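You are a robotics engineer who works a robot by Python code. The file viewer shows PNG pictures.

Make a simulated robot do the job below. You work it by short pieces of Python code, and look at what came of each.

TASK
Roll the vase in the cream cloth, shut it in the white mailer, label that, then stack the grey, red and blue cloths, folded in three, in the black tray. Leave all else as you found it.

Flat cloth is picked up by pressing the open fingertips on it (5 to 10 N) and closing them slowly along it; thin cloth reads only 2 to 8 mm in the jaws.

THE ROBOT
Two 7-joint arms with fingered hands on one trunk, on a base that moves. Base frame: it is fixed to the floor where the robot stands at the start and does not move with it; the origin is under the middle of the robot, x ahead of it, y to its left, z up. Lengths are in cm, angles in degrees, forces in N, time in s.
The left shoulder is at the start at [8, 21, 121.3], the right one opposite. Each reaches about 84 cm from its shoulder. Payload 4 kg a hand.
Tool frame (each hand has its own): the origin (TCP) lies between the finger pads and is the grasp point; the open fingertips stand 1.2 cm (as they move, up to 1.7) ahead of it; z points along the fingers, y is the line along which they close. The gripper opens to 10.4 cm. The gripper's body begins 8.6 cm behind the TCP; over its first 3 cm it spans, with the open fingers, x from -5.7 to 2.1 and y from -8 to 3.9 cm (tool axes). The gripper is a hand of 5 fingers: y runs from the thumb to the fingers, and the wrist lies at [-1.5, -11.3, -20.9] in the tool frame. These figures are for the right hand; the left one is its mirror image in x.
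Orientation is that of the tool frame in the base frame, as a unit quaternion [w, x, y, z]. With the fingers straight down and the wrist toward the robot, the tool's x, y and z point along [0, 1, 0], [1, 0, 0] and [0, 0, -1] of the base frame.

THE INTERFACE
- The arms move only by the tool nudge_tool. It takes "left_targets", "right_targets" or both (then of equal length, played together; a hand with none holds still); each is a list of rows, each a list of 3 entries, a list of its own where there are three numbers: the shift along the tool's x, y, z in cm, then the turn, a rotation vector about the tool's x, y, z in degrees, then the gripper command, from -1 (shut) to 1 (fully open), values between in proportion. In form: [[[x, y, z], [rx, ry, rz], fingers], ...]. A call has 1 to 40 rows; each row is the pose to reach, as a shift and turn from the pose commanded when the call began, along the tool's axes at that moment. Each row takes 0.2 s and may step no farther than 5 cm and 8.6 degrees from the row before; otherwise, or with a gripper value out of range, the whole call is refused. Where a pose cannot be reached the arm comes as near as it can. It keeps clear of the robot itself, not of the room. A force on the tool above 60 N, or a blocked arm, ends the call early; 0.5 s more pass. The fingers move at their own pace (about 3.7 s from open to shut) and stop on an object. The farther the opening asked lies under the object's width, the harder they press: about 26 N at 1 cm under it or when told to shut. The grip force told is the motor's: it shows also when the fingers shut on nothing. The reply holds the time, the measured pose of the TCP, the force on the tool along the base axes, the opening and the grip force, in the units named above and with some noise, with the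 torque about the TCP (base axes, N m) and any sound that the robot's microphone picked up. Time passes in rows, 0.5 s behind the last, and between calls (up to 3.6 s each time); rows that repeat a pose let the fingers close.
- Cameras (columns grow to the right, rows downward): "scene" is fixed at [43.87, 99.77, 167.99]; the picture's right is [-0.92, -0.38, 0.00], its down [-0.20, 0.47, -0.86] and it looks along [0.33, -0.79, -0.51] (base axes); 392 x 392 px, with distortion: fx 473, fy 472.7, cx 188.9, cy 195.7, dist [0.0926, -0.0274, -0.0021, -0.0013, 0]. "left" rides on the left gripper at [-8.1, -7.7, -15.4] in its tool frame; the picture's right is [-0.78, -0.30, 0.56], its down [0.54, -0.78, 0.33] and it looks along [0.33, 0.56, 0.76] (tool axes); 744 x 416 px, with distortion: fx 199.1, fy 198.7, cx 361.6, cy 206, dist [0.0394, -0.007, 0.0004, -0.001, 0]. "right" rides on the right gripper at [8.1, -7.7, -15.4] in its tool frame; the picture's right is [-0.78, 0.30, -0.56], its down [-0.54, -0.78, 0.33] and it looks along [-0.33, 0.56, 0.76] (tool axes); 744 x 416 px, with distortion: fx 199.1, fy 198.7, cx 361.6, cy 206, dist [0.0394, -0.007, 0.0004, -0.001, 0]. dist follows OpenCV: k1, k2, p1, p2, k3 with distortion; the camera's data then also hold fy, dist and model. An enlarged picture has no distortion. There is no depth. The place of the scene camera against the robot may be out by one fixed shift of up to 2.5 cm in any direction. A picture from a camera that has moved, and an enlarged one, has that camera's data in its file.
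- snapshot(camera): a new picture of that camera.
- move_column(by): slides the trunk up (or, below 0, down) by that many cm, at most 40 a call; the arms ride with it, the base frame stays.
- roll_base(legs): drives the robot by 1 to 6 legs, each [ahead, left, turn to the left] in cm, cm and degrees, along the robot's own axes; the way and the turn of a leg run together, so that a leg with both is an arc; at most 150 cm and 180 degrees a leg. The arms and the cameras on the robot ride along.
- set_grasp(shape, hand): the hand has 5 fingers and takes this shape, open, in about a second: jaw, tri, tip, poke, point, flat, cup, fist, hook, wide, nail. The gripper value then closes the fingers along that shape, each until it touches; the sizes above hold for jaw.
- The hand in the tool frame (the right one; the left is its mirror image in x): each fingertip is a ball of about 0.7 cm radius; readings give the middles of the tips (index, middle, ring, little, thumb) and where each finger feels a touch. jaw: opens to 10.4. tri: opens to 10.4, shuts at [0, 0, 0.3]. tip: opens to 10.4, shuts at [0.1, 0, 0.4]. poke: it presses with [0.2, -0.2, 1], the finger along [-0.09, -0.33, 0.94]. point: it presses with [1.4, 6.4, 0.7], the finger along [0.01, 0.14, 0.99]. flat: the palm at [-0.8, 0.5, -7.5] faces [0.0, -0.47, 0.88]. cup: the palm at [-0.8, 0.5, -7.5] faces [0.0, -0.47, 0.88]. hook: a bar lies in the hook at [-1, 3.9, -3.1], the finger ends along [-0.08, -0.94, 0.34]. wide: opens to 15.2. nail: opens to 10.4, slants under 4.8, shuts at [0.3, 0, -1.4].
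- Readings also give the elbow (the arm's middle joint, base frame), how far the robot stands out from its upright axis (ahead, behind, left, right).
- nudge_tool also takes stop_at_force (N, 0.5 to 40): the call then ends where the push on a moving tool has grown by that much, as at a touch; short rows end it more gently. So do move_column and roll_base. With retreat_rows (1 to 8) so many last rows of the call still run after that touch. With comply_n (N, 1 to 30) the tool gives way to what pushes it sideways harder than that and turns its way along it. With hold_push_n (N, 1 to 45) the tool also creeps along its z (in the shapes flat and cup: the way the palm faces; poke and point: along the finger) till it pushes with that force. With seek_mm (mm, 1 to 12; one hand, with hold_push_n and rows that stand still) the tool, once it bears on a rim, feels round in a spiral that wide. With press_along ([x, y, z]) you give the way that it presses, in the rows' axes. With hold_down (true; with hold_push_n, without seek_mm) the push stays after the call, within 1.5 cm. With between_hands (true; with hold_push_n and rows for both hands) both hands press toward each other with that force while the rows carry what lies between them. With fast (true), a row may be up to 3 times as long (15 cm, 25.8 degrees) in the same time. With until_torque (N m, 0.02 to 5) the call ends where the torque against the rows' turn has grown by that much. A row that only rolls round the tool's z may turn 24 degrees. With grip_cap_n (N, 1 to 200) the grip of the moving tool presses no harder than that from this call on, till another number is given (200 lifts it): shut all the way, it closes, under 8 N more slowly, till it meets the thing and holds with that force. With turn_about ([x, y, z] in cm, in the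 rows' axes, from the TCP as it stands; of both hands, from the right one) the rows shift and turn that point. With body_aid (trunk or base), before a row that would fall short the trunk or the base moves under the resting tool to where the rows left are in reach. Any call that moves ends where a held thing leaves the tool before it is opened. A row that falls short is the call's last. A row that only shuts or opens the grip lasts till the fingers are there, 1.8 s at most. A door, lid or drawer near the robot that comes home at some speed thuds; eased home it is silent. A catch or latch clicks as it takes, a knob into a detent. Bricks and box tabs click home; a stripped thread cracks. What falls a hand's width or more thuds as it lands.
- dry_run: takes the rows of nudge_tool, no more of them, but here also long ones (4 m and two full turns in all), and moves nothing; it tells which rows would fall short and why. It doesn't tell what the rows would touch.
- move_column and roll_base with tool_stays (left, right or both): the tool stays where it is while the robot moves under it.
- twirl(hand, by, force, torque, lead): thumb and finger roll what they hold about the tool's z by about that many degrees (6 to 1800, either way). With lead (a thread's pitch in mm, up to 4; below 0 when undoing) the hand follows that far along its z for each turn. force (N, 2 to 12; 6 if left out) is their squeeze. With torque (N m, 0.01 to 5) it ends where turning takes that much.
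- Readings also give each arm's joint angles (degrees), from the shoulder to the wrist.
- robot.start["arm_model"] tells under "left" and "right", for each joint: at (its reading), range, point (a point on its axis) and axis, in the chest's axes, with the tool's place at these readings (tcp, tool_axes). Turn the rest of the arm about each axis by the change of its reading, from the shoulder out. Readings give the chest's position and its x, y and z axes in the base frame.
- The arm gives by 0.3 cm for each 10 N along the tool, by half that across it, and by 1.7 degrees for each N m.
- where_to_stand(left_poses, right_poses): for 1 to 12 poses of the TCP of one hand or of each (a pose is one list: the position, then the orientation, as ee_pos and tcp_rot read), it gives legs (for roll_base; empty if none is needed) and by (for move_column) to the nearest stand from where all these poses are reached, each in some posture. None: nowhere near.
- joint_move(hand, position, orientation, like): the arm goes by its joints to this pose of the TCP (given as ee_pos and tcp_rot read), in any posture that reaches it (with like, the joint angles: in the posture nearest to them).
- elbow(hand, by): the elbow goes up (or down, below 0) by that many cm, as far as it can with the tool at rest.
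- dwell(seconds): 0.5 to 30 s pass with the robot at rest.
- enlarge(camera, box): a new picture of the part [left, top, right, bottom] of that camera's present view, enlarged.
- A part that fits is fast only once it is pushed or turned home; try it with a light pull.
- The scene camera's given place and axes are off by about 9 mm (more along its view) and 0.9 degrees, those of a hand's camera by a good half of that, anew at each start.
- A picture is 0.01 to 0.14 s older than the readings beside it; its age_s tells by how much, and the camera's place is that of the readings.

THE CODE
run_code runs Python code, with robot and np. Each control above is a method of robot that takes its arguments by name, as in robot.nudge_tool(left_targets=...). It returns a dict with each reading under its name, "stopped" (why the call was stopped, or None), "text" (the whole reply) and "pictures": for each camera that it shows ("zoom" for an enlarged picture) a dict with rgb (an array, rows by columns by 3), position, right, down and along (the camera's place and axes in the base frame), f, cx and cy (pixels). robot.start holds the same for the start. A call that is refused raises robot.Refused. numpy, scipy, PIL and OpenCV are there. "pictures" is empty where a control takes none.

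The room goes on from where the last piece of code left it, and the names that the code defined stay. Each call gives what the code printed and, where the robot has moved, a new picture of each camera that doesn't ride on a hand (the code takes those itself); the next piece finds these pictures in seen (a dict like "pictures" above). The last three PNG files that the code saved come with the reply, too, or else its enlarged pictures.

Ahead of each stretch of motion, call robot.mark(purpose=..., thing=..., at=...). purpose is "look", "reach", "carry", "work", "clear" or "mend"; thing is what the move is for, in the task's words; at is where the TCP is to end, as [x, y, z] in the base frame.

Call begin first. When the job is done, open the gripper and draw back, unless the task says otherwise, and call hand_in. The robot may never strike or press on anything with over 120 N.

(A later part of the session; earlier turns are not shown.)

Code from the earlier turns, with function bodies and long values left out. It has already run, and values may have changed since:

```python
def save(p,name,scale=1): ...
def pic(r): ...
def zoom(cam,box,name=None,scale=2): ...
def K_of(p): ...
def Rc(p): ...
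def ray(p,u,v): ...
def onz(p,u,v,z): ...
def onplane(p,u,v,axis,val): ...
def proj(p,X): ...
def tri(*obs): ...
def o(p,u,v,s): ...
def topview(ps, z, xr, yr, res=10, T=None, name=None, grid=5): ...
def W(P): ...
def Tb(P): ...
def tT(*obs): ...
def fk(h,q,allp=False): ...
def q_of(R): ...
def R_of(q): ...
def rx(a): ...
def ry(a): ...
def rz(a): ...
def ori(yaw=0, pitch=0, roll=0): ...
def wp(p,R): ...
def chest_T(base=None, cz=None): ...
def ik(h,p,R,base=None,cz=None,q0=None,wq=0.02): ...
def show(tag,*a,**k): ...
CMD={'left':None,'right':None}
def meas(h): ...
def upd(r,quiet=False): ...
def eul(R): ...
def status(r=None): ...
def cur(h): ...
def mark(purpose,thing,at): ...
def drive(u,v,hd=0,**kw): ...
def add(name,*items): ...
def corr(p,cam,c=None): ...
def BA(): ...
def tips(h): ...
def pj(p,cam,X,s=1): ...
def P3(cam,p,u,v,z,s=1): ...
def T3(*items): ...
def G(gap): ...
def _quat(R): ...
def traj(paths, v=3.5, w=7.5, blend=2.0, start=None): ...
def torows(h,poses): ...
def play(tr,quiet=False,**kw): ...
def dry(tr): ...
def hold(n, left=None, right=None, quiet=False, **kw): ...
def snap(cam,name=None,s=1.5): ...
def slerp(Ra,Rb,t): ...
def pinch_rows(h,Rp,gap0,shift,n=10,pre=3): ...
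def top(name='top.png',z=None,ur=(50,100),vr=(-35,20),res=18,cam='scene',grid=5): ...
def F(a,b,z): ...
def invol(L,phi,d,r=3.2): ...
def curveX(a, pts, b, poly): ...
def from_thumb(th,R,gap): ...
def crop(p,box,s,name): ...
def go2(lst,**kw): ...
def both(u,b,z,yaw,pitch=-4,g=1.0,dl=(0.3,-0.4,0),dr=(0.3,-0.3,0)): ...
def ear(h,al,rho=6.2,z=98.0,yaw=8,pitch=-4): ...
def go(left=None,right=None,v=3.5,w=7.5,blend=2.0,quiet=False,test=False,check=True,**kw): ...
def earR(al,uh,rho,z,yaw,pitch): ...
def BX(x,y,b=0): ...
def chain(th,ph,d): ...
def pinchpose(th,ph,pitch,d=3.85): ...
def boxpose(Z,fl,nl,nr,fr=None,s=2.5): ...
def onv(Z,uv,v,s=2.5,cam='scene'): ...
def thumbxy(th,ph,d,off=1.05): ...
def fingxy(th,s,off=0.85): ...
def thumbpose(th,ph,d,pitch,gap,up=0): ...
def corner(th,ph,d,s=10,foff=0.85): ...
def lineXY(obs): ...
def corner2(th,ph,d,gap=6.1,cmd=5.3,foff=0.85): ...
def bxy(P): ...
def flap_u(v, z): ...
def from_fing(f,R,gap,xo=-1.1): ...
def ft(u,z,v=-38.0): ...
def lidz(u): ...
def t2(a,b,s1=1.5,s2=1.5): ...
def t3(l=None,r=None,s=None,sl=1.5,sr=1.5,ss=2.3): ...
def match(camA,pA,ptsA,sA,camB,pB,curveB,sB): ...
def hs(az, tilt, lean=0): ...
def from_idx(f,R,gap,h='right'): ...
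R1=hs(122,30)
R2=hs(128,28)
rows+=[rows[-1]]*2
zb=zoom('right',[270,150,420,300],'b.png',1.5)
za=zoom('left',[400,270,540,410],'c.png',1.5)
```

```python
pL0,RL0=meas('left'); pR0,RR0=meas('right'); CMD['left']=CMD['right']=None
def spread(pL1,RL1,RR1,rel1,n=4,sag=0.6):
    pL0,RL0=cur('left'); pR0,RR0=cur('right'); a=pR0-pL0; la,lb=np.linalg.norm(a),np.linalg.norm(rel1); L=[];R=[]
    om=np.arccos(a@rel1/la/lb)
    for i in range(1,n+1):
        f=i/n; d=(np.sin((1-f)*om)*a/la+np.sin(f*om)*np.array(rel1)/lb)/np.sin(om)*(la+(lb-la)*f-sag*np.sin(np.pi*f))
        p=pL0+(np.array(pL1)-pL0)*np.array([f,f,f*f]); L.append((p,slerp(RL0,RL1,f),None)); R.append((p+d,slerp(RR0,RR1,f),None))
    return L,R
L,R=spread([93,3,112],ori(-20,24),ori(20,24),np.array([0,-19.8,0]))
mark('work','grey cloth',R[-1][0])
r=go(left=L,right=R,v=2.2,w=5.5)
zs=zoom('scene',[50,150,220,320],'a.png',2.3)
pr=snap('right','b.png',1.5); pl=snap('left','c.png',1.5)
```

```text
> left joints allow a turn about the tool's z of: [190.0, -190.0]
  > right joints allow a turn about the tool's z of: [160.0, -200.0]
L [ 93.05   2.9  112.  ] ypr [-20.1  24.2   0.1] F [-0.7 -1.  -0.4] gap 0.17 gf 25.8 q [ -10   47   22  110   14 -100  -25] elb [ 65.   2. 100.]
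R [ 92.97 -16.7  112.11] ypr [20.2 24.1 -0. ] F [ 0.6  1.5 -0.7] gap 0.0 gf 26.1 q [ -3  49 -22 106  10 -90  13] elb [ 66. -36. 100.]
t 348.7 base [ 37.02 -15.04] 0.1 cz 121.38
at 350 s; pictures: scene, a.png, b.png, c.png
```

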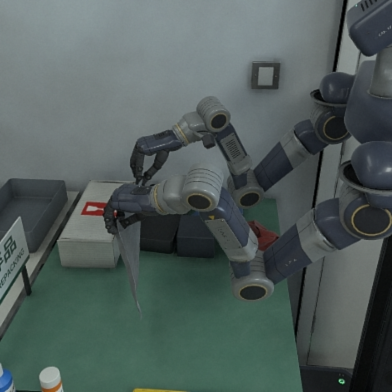

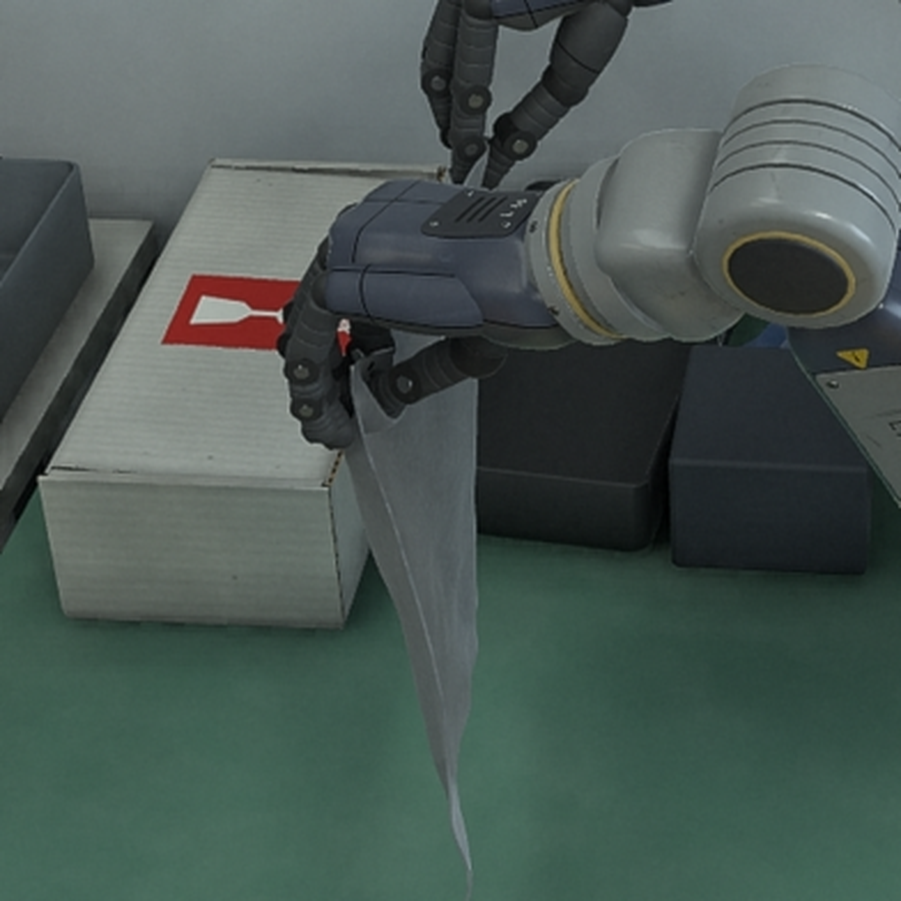

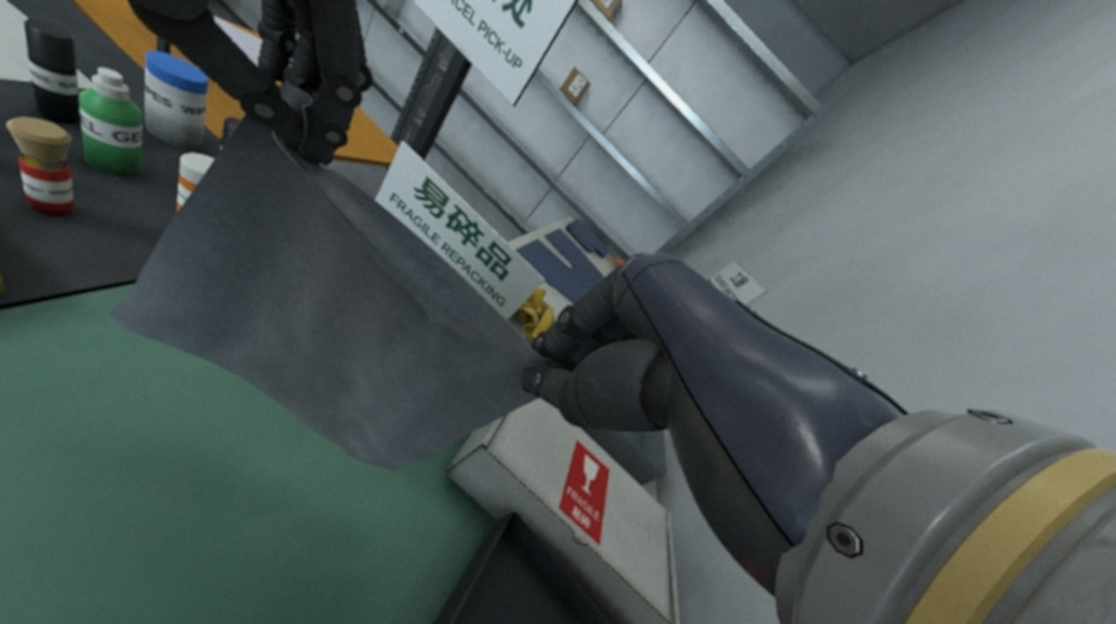

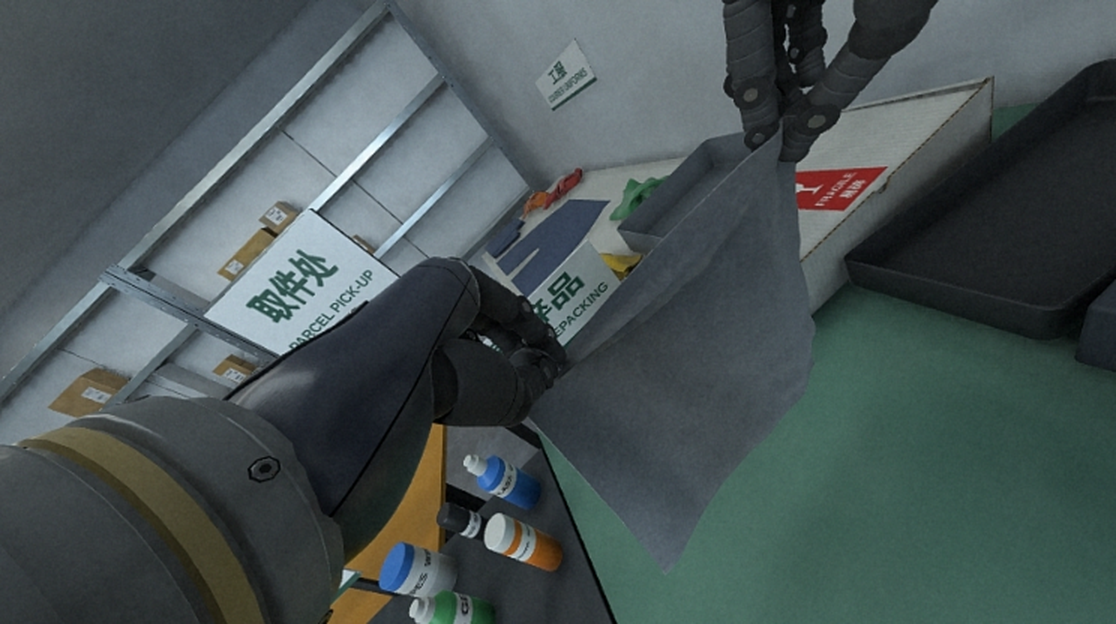

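```python
pr=snap('right','b.png',1.5); pl=snap('left','c.png',1.5)
za,zb=pl,pr
print(t3(l=(667,574),r=(111,316)),t3(l=(815,325),r=(392,469)))
z1=zoom('right',[130,20,260,130],'a.png',1.2)
```

```text
(array([88.95,  8.21, 91.86]), [0.38, 0.38]) (array([ 91.71, -14.45,  96.98]), [0.79, 0.79])
at 351 s; pictures: b.png, c.png, a.png
```

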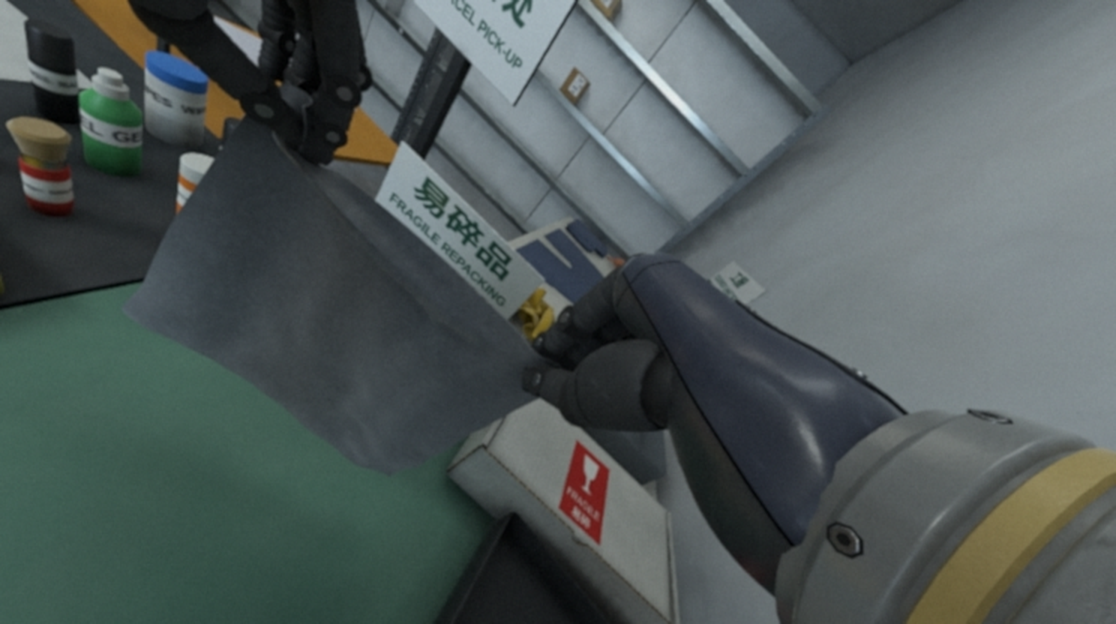

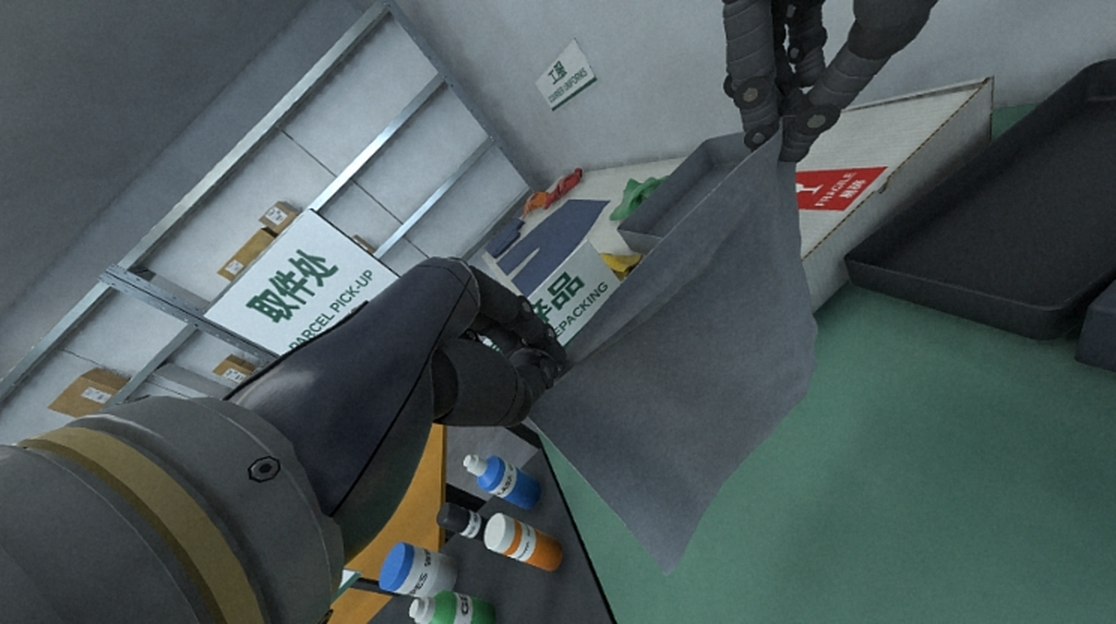

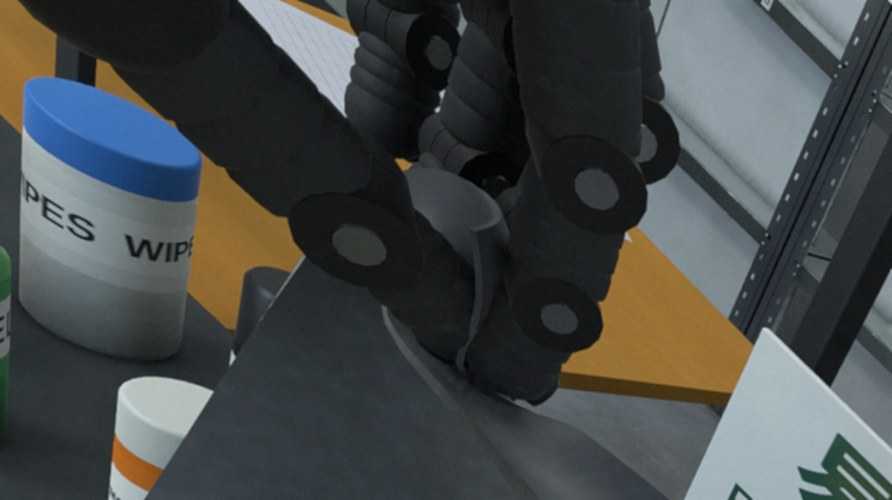

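```python
print(t3(l=(810,383),r=(390,474)))
def both(u,z,pit,vl,vr,yaw=20,g=None): return (np.array([u,vl,z]),ori(-yaw,pit),g),(np.array([u,vr,z]),ori(yaw,pit),g)
K=[both(u,z,p,4.5,-15.4) for u,z,p in((103,105.5,24),(97,100,26),(86,91.5,30),(74.5,85,32))]
mark('carry','grey cloth',K[-1][0][0])
r=go(left=[k[0] for k in K],right=[k[1] for k in K],v=[1.8,1.8,2.0,1.8],blend=2.5)
zs=zoom('scene',[80,230,260,380],'a.png',2.3)
pr=snap('right','b.png',1.5); pl=snap('left','c.png',1.5)
```

```text
(array([ 96.98, -15.35,  82.34]), [0.41, 0.41])
  > left joints allow a turn about the tool's z of: [130.0, -30.0]
  > right joints allow a turn about the tool's z of: [10.0, -90.0]
L [74.54  4.43 84.9 ] ypr [-19.7  32.   -0. ] F [ 0.6 -2.1  1.2] gap 0.17 gf 25.6 q [-16 -38  23 118  73 -27 -65] elb [26. 11. 99.]
R [ 74.4  -15.42  85.12] ypr [20.3 31.7 -0.3] F [1.3 2.4 1.1] gap 0.0 gf 26.1 q [  2 -31 -30 114 -29 -19  15] elb [ 28. -36.  97.]
t 356.6 base [ 37.02 -15.04] 0.1 cz 121.39
at 357 s; pictures: scene, a.png, b.png, c.png
```

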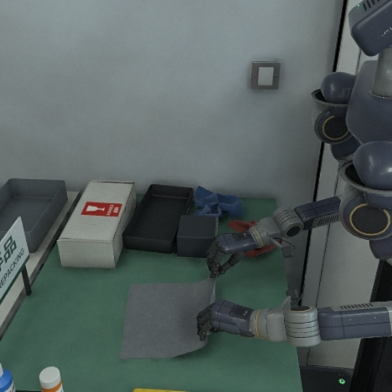

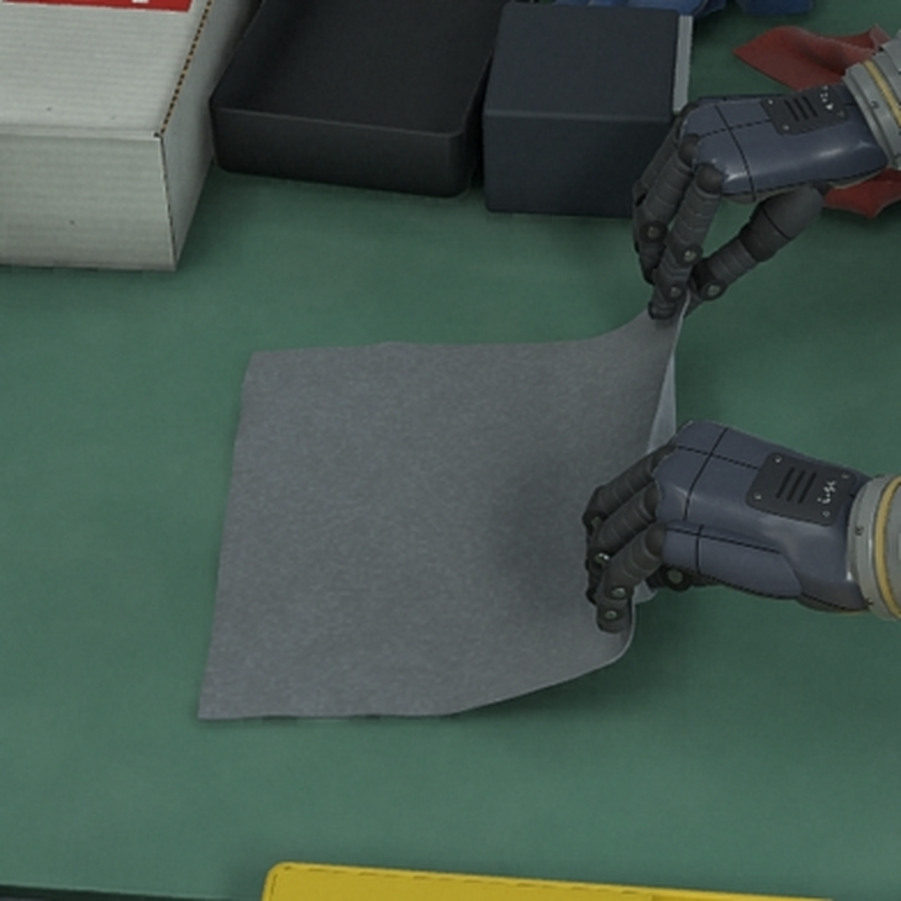

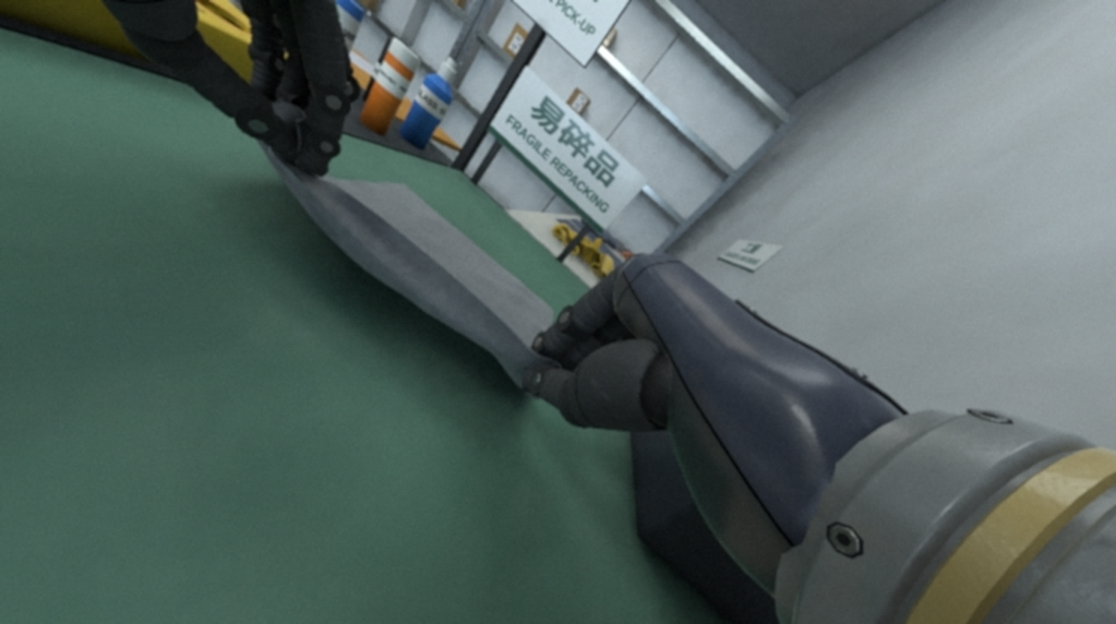

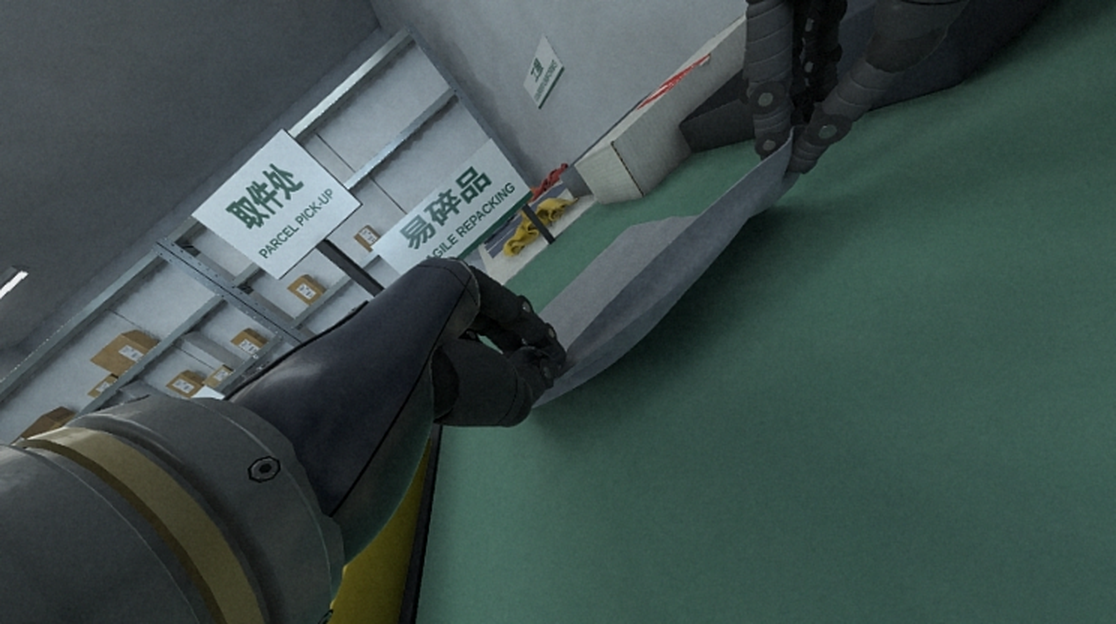

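```python
za,zb=pl,pr
FR=P3('scene',zs,251,353,80.35,2.3); FL=P3('scene',zs,198,718,80.35,2.3); print(FL.round(2),FR.round(2),np.linalg.norm(FL-FR))
print(t3(r=(404,184),s=(198,718)),t3(l=(628,226),s=(251,353)))
print([P3('scene',zs,*x,80.35,2.3).round(1) for x in((450,714),(590,340))])
im=top('a.png',80.35,(68,102),(-24,14),0.04,'scene')
```

```text
[94.5  10.25 80.35] [ 97.06 -14.41  80.35] 24.793739016695838
(array([94.42, 10.36, 80.37]), [0.09, 0.09]) (array([ 96.99, -14.18,  80.54]), [0.01, 0.01])
[array([83.1,  9. , 80.3]), array([ 78.7, -17. ,  80.4])]
at 357 s; pictures: none, as the robot has not moved
```

```python
def cframe(FL,FR):
    b=(FR-FL)[:2]; Lc=np.linalg.norm(b); b=b/Lc; a=np.array([b[1],-b[0]])
    if a[0]>0: a=-a
    return (lambda s,t,z: np.r_[FL[:2]+a*s+b*t,z]),np.degrees(np.arctan2(-a[1],-a[0])),Lc
CF,cy,Lc=cframe(FL,FR); print(cy,Lc)
L=[(CF(18.3,3.9,86.4),ori(cy-21,22),None),(CF(15.3,3.9,86.0),ori(cy-19,10),None),(CF(12.7,3.9,82.8),ori(cy-17,0),None)]
R=[(CF(18.6,23.3,87.6),ori(cy+15,22),None),(CF(14.4,23.3,87.0),ori(cy+14,10),None),(CF(10.8,23.3,82.8),ori(cy+13,0),None)]
mark('work','grey cloth',L[-1][0])
r=go(left=L,right=R,v=1.3,w=4,blend=2)
zs=zoom('scene',[100,250,230,380],'a.png',2.3)
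pr=snap('right','b.png',1.5); pl=snap('left','c.png',1.5)
```

```text
5.922077416979331 24.793739016695838
  > left joints allow a turn about the tool's z of: [200.0, -210.0]
  > right joints allow a turn about the tool's z of: [160.0, -160.0]
L [82.43  4.96 82.73] ypr [-11.    0.6   0. ] F [-0.2 -1.5 -0.2] gap 0.17 gf 26.1 q [ -8   1  14 109  10 -74 -16] elb [44.  6. 91.]
R [ 86.08 -14.1   82.86] ypr [19.1  0.  -0.3] F [0.4 0.7 0.2] gap 0.0 gf 26.6 q [ -2  20 -34  92   0 -73  19] elb [ 54. -37.  93.]
t 360.0 base [ 37.02 -15.04] 0.1 cz 121.39
at 360 s; pictures: scene, a.png, b.png, c.png
```

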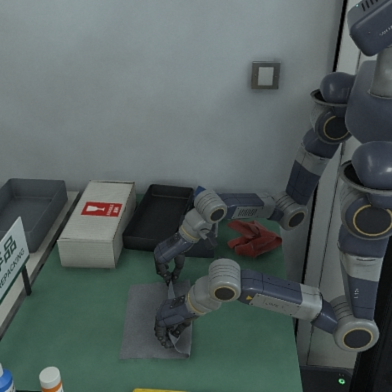

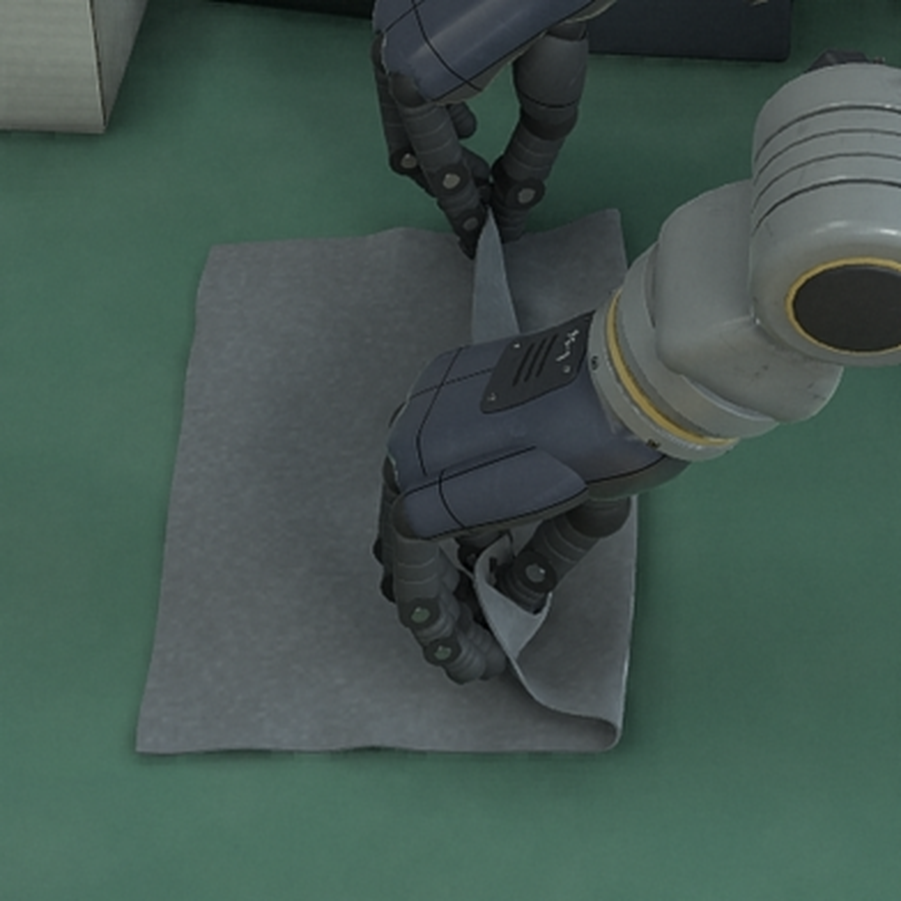

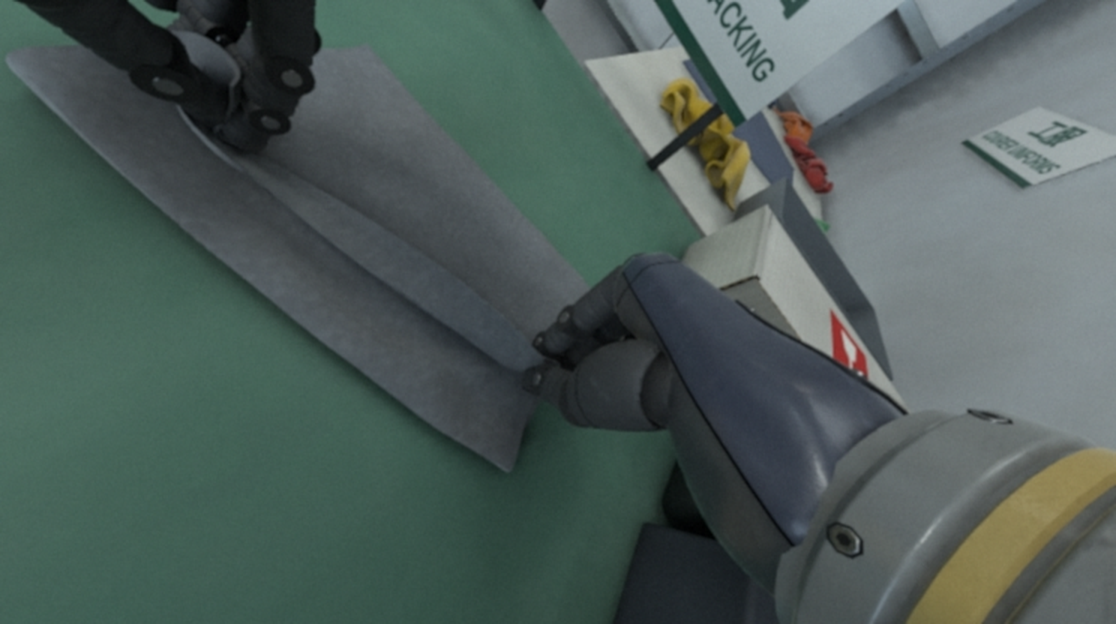

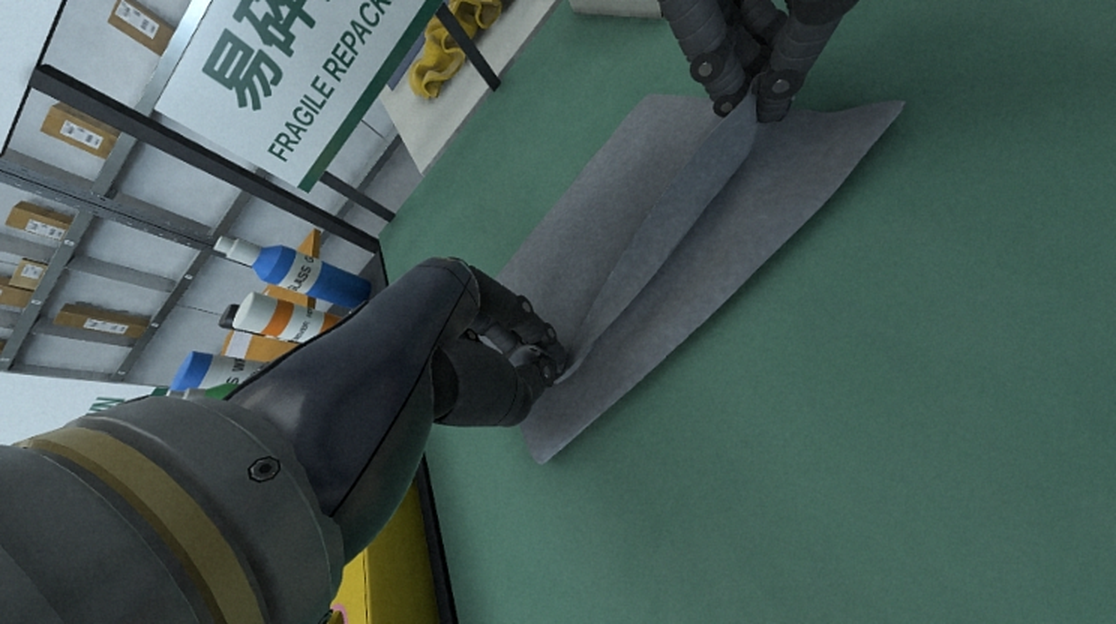

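```python
za,zb=pl,pr
def st(X):
    o0=CF(0,0,0); a=CF(1,0,0)-o0; b=CF(0,1,0)-o0; d=np.array(X)-o0; return np.array([d[:2]@a[:2],d[:2]@b[:2],X[2]]).round(2)
print('FL',st(P3('scene',zs,135,751,80.35,2.3)),'FR',st(P3('scene',zs,211,246,80.35,2.3)))
print('foldL',st(t3(l=(541,464),s=(620,738))[0]),'foldR',st(t3(l=(905,101),r=(510,472))[0]))
z1=zoom('scene',[160,320,200,365],'a.png',2.3)
z2=zoom('right',[80,0,230,130],'b.png',1.3)
```

```text
FL [-0.03  0.01 80.35] FR [ 0.07 24.8  80.35]
foldL [15.88 -0.26 81.04] foldR [16.28 24.78 82.4 ]
at 360 s; pictures: a.png, b.png
```

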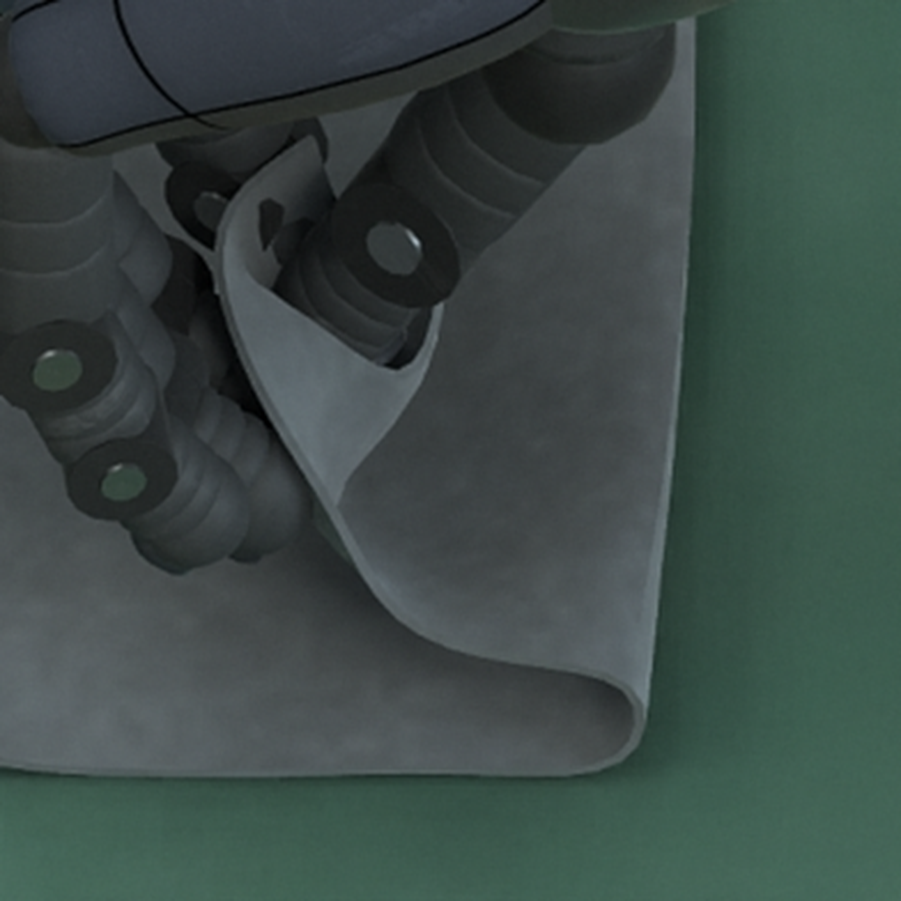

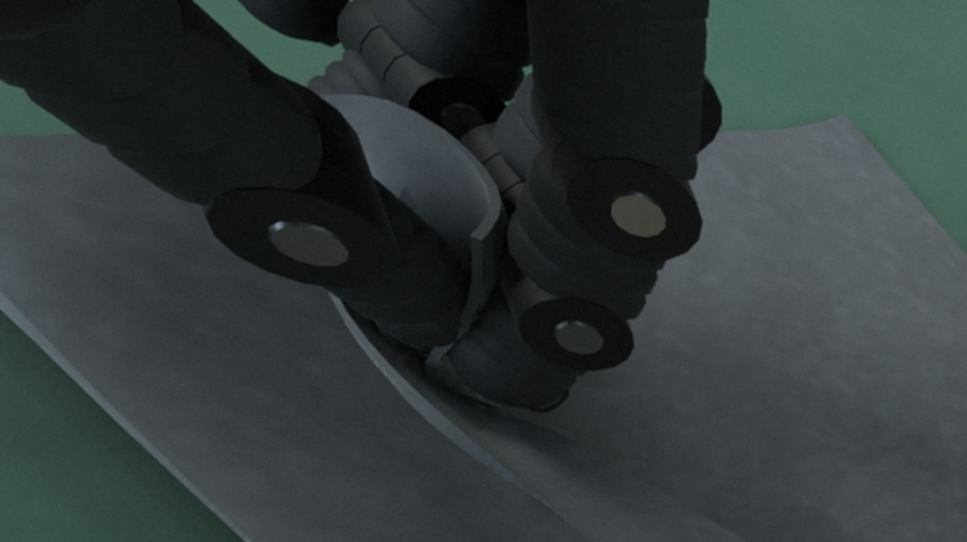

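```python
def release(hands,gap=4,lift=4.5,fwd=1.5,keep='thumb',n=4,lift_rows=4,**kw):
    tr={}
    for h in hands:
        p,R=cur(h); y=R[:,1]*(1 if keep=='thumb' else -1 if keep=='fingers' else 0); yh=np.array([R[0,1],R[1,1],0]); yh/=np.linalg.norm(yh)
        rows=[(p+y*gap/2*i/n,R,G(gap*i/n)) for i in range(1,n+1)]; q=rows[-1][0]
        rows+=[rows[-1]]
        rows+=[(q+(yh*fwd+[0,0,lift])*(i/lift_rows),R,G(gap)) for i in range(1,lift_rows+1)]
        tr[h]=rows
    r=play(tr,quiet=True,**kw)
    if r.get('stopped') and 'left the tool' in str(r['stopped']):
        r=go(**{h:[tr[h][-1]] for h in hands},v=1.3,blend=1,quiet=True,check=False)
    status(r); return r
mark('clear','grey cloth',cur('left')[0]+[3.5,0,4.5])
r=release(['left','right'],gap=4,lift=5,fwd=1.8)
zs=zoom('scene',[100,250,230,380],'a.png',2.3)
pr=snap('right','b.png',1.5); pl=snap('left','c.png',1.5)
```

```text
> left joints allow a turn about the tool's z of: [190.0, -200.0]
  > right joints allow a turn about the tool's z of: [130.0, -130.0]
L [86.16  4.29 87.77] ypr [-11.    0.6  -0.1] F [ 0.5 -0.3 -0.4] gap 3.81 gf 0.1 q [ -8  14  13 107   7 -84 -15] elb [50.  5. 92.]
R [ 89.7  -12.87  87.89] ypr [19.1 -0.2 -0.2] F [ 1.  -0.6 -0.9] gap 3.86 gf 0.0 q [ -5  31 -32  88   4 -79  20] elb [ 59. -36.  95.]
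t 362.3 base [ 37.02 -15.04] 0.1 cz 121.39
at 362 s; pictures: scene, a.png, b.png, c.png
```

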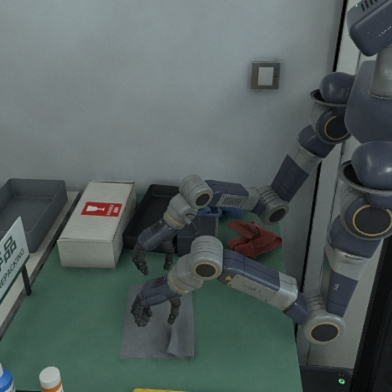

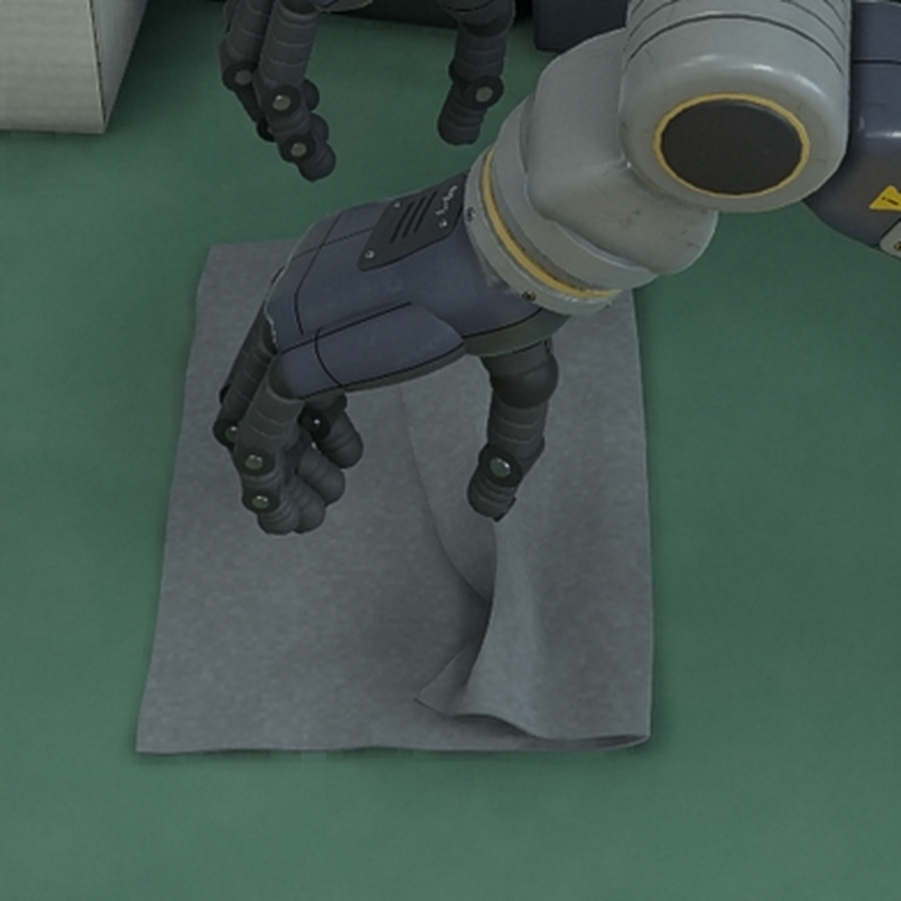

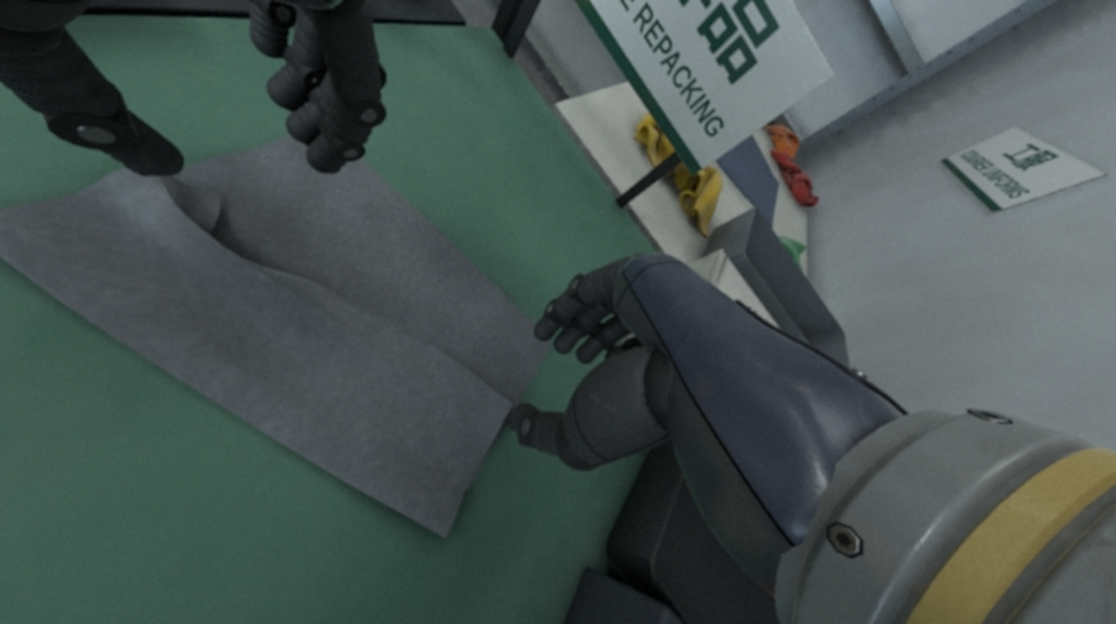

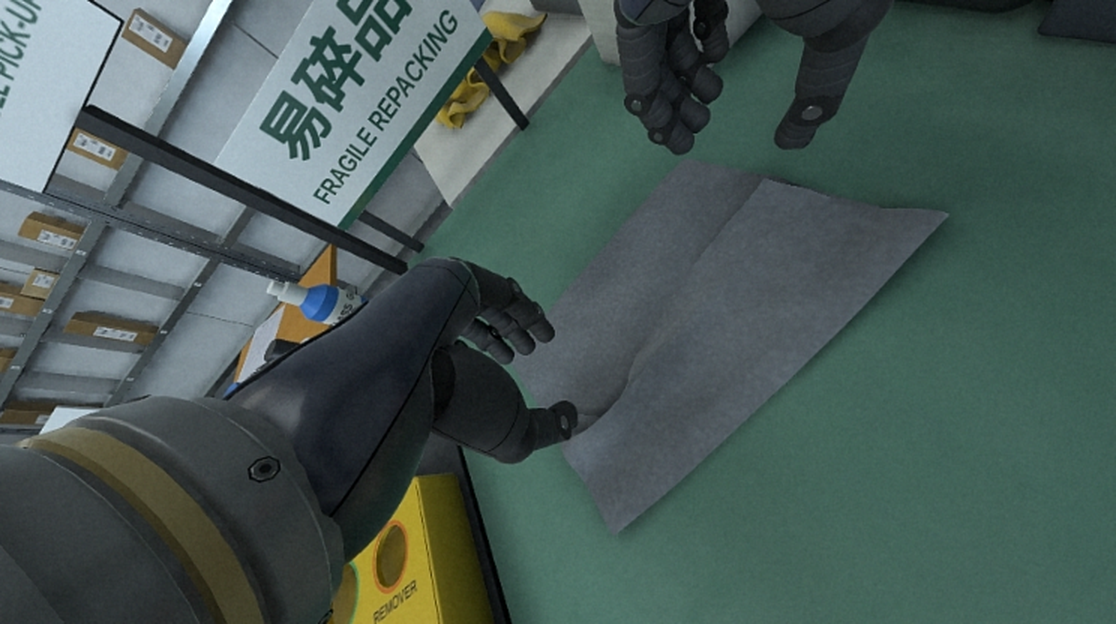

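```python
z1=zoom('scene',[152,316,200,364],'a.png',2.3)
z2=zoom('right',[70,90,230,210],'b.png',1.3)
z3=zoom('left',[350,210,470,330],'c.png',1.3)
```

```text
at 362 s; pictures: a.png, b.png, c.png
```

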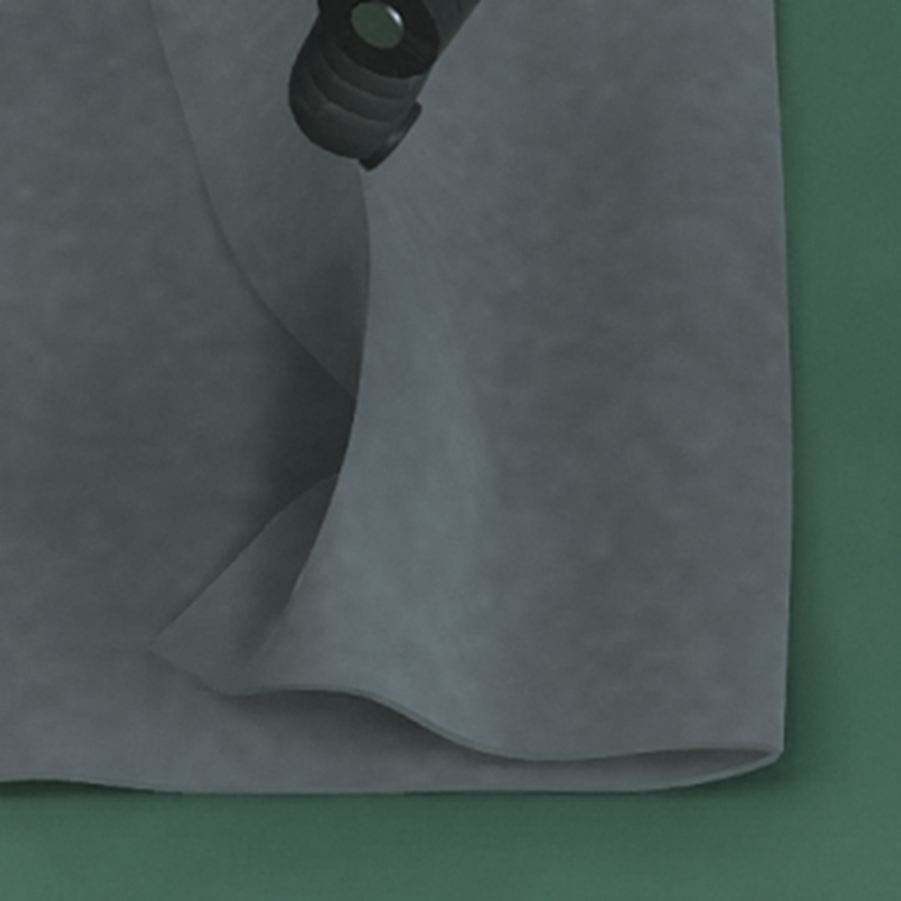

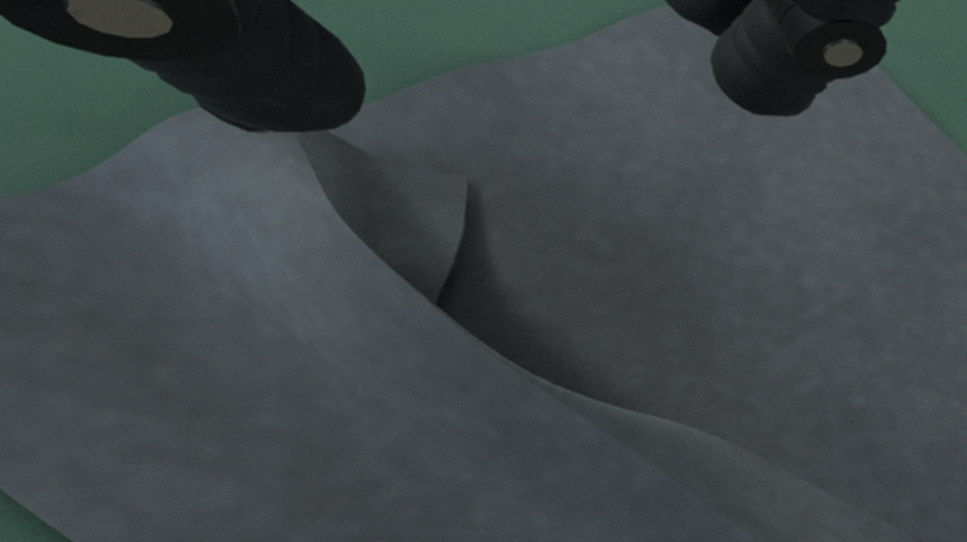

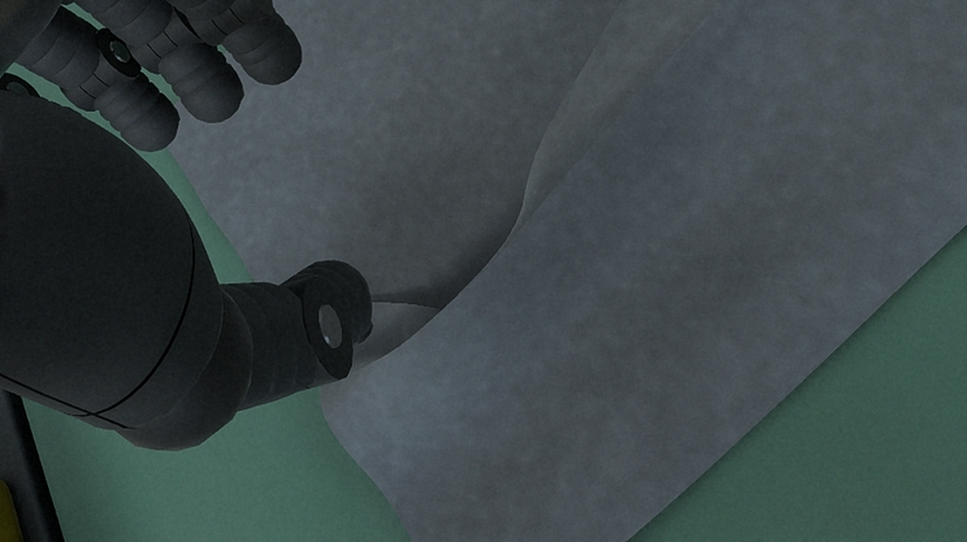

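```python
za,zb=pl,pr
print('creaseL',st(P3('scene',zs,650,738,80.7,2.3)),'creaseR',st(t3(l=(948,213),r=(444,537))[0]),'hemR',st(P3('left',pl,764,180,80.7,1.5)),'hemL',st(P3('scene',zs,415,700,80.7,2.3)))
RLp,RRp=ori(cy-12,0),ori(cy+12,0); g0=4.2
pLt,pRt=CF(2.9,2.2,81.8),CF(2.9,22.6,81.8)
mark('reach','grey cloth',pLt)
r=go(left=[(pLt+[-0.7,0,3.5],RLp,G(g0)),(pLt,None,None)],right=[(pRt+[-0.7,0,3.5],RRp,G(g0)),(pRt,None,None)],v=[2.2,1.2],blend=1.5,quiet=True)
print([st(x) for x in tips('left')]); print([st(x) for x in tips('right')])
r=play({'left':pinch_rows('left',RLp,g0,-RLp[:,1]*1.8,n=13,pre=4),'right':pinch_rows('right',RRp,g0,-RRp[:,1]*1.8,n=13,pre=4)},hold_push_n=8)
zs=zoom('scene',[100,250,230,380],'a.png',2.3)
pr=snap('right','b.png',1.5); pl=snap('left','c.png',1.5)
```

```text
creaseL [16.95 -0.03 80.7 ] creaseR [16.21 24.5  83.13] hemR [ 7.02 25.04 80.7 ] hemL [ 9.14  1.68 80.7 ]
[array([ 0.13,  3.46, 81.45]), array([-0.27,  1.75, 81.49]), array([-0.6 ,  0.19, 81.79]), array([-1.11, -1.28, 82.97]), array([ 5.57,  1.71, 81.46])]
[array([ 0.33, 21.45, 81.44]), array([ 0.04, 23.17, 81.45]), array([-0.37, 24.74, 81.85]), array([-0.81, 26.04, 83.07]), array([ 5.85, 23.28, 81.56])]
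STOPPED: stopped in row 18 (left hand): the held thing left the tool; the commanded pose is now the measured one
  > left joints allow a turn about the tool's z of: [160.0, -180.0]
  > right joints allow a turn about the tool's z of: [100.0, -100.0]
  > stopped in row 18 (left hand): the held thing left the tool; the commanded pose is now the measured one
L [90.59  7.62 81.28] ypr [-6.4  1.4 -0.6] F [2.1 0.1 2.2] gap 0.0 gf 0.0 q [ -4  15  15  91   8 -69 -18] elb [51.  5. 92.]
R [ 92.52 -12.82  81.27] ypr [18.4  0.8  0.2] F [ 0.4 -0.8  2.5] gap 0.59 gf 26.1 q [ -6  30 -31  75   3 -65  20] elb [ 59. -36.  94.]
t 368.4 base [ 37.02 -15.05] 0.1 cz 121.38
at 369 s; pictures: scene, a.png, b.png, c.png
```

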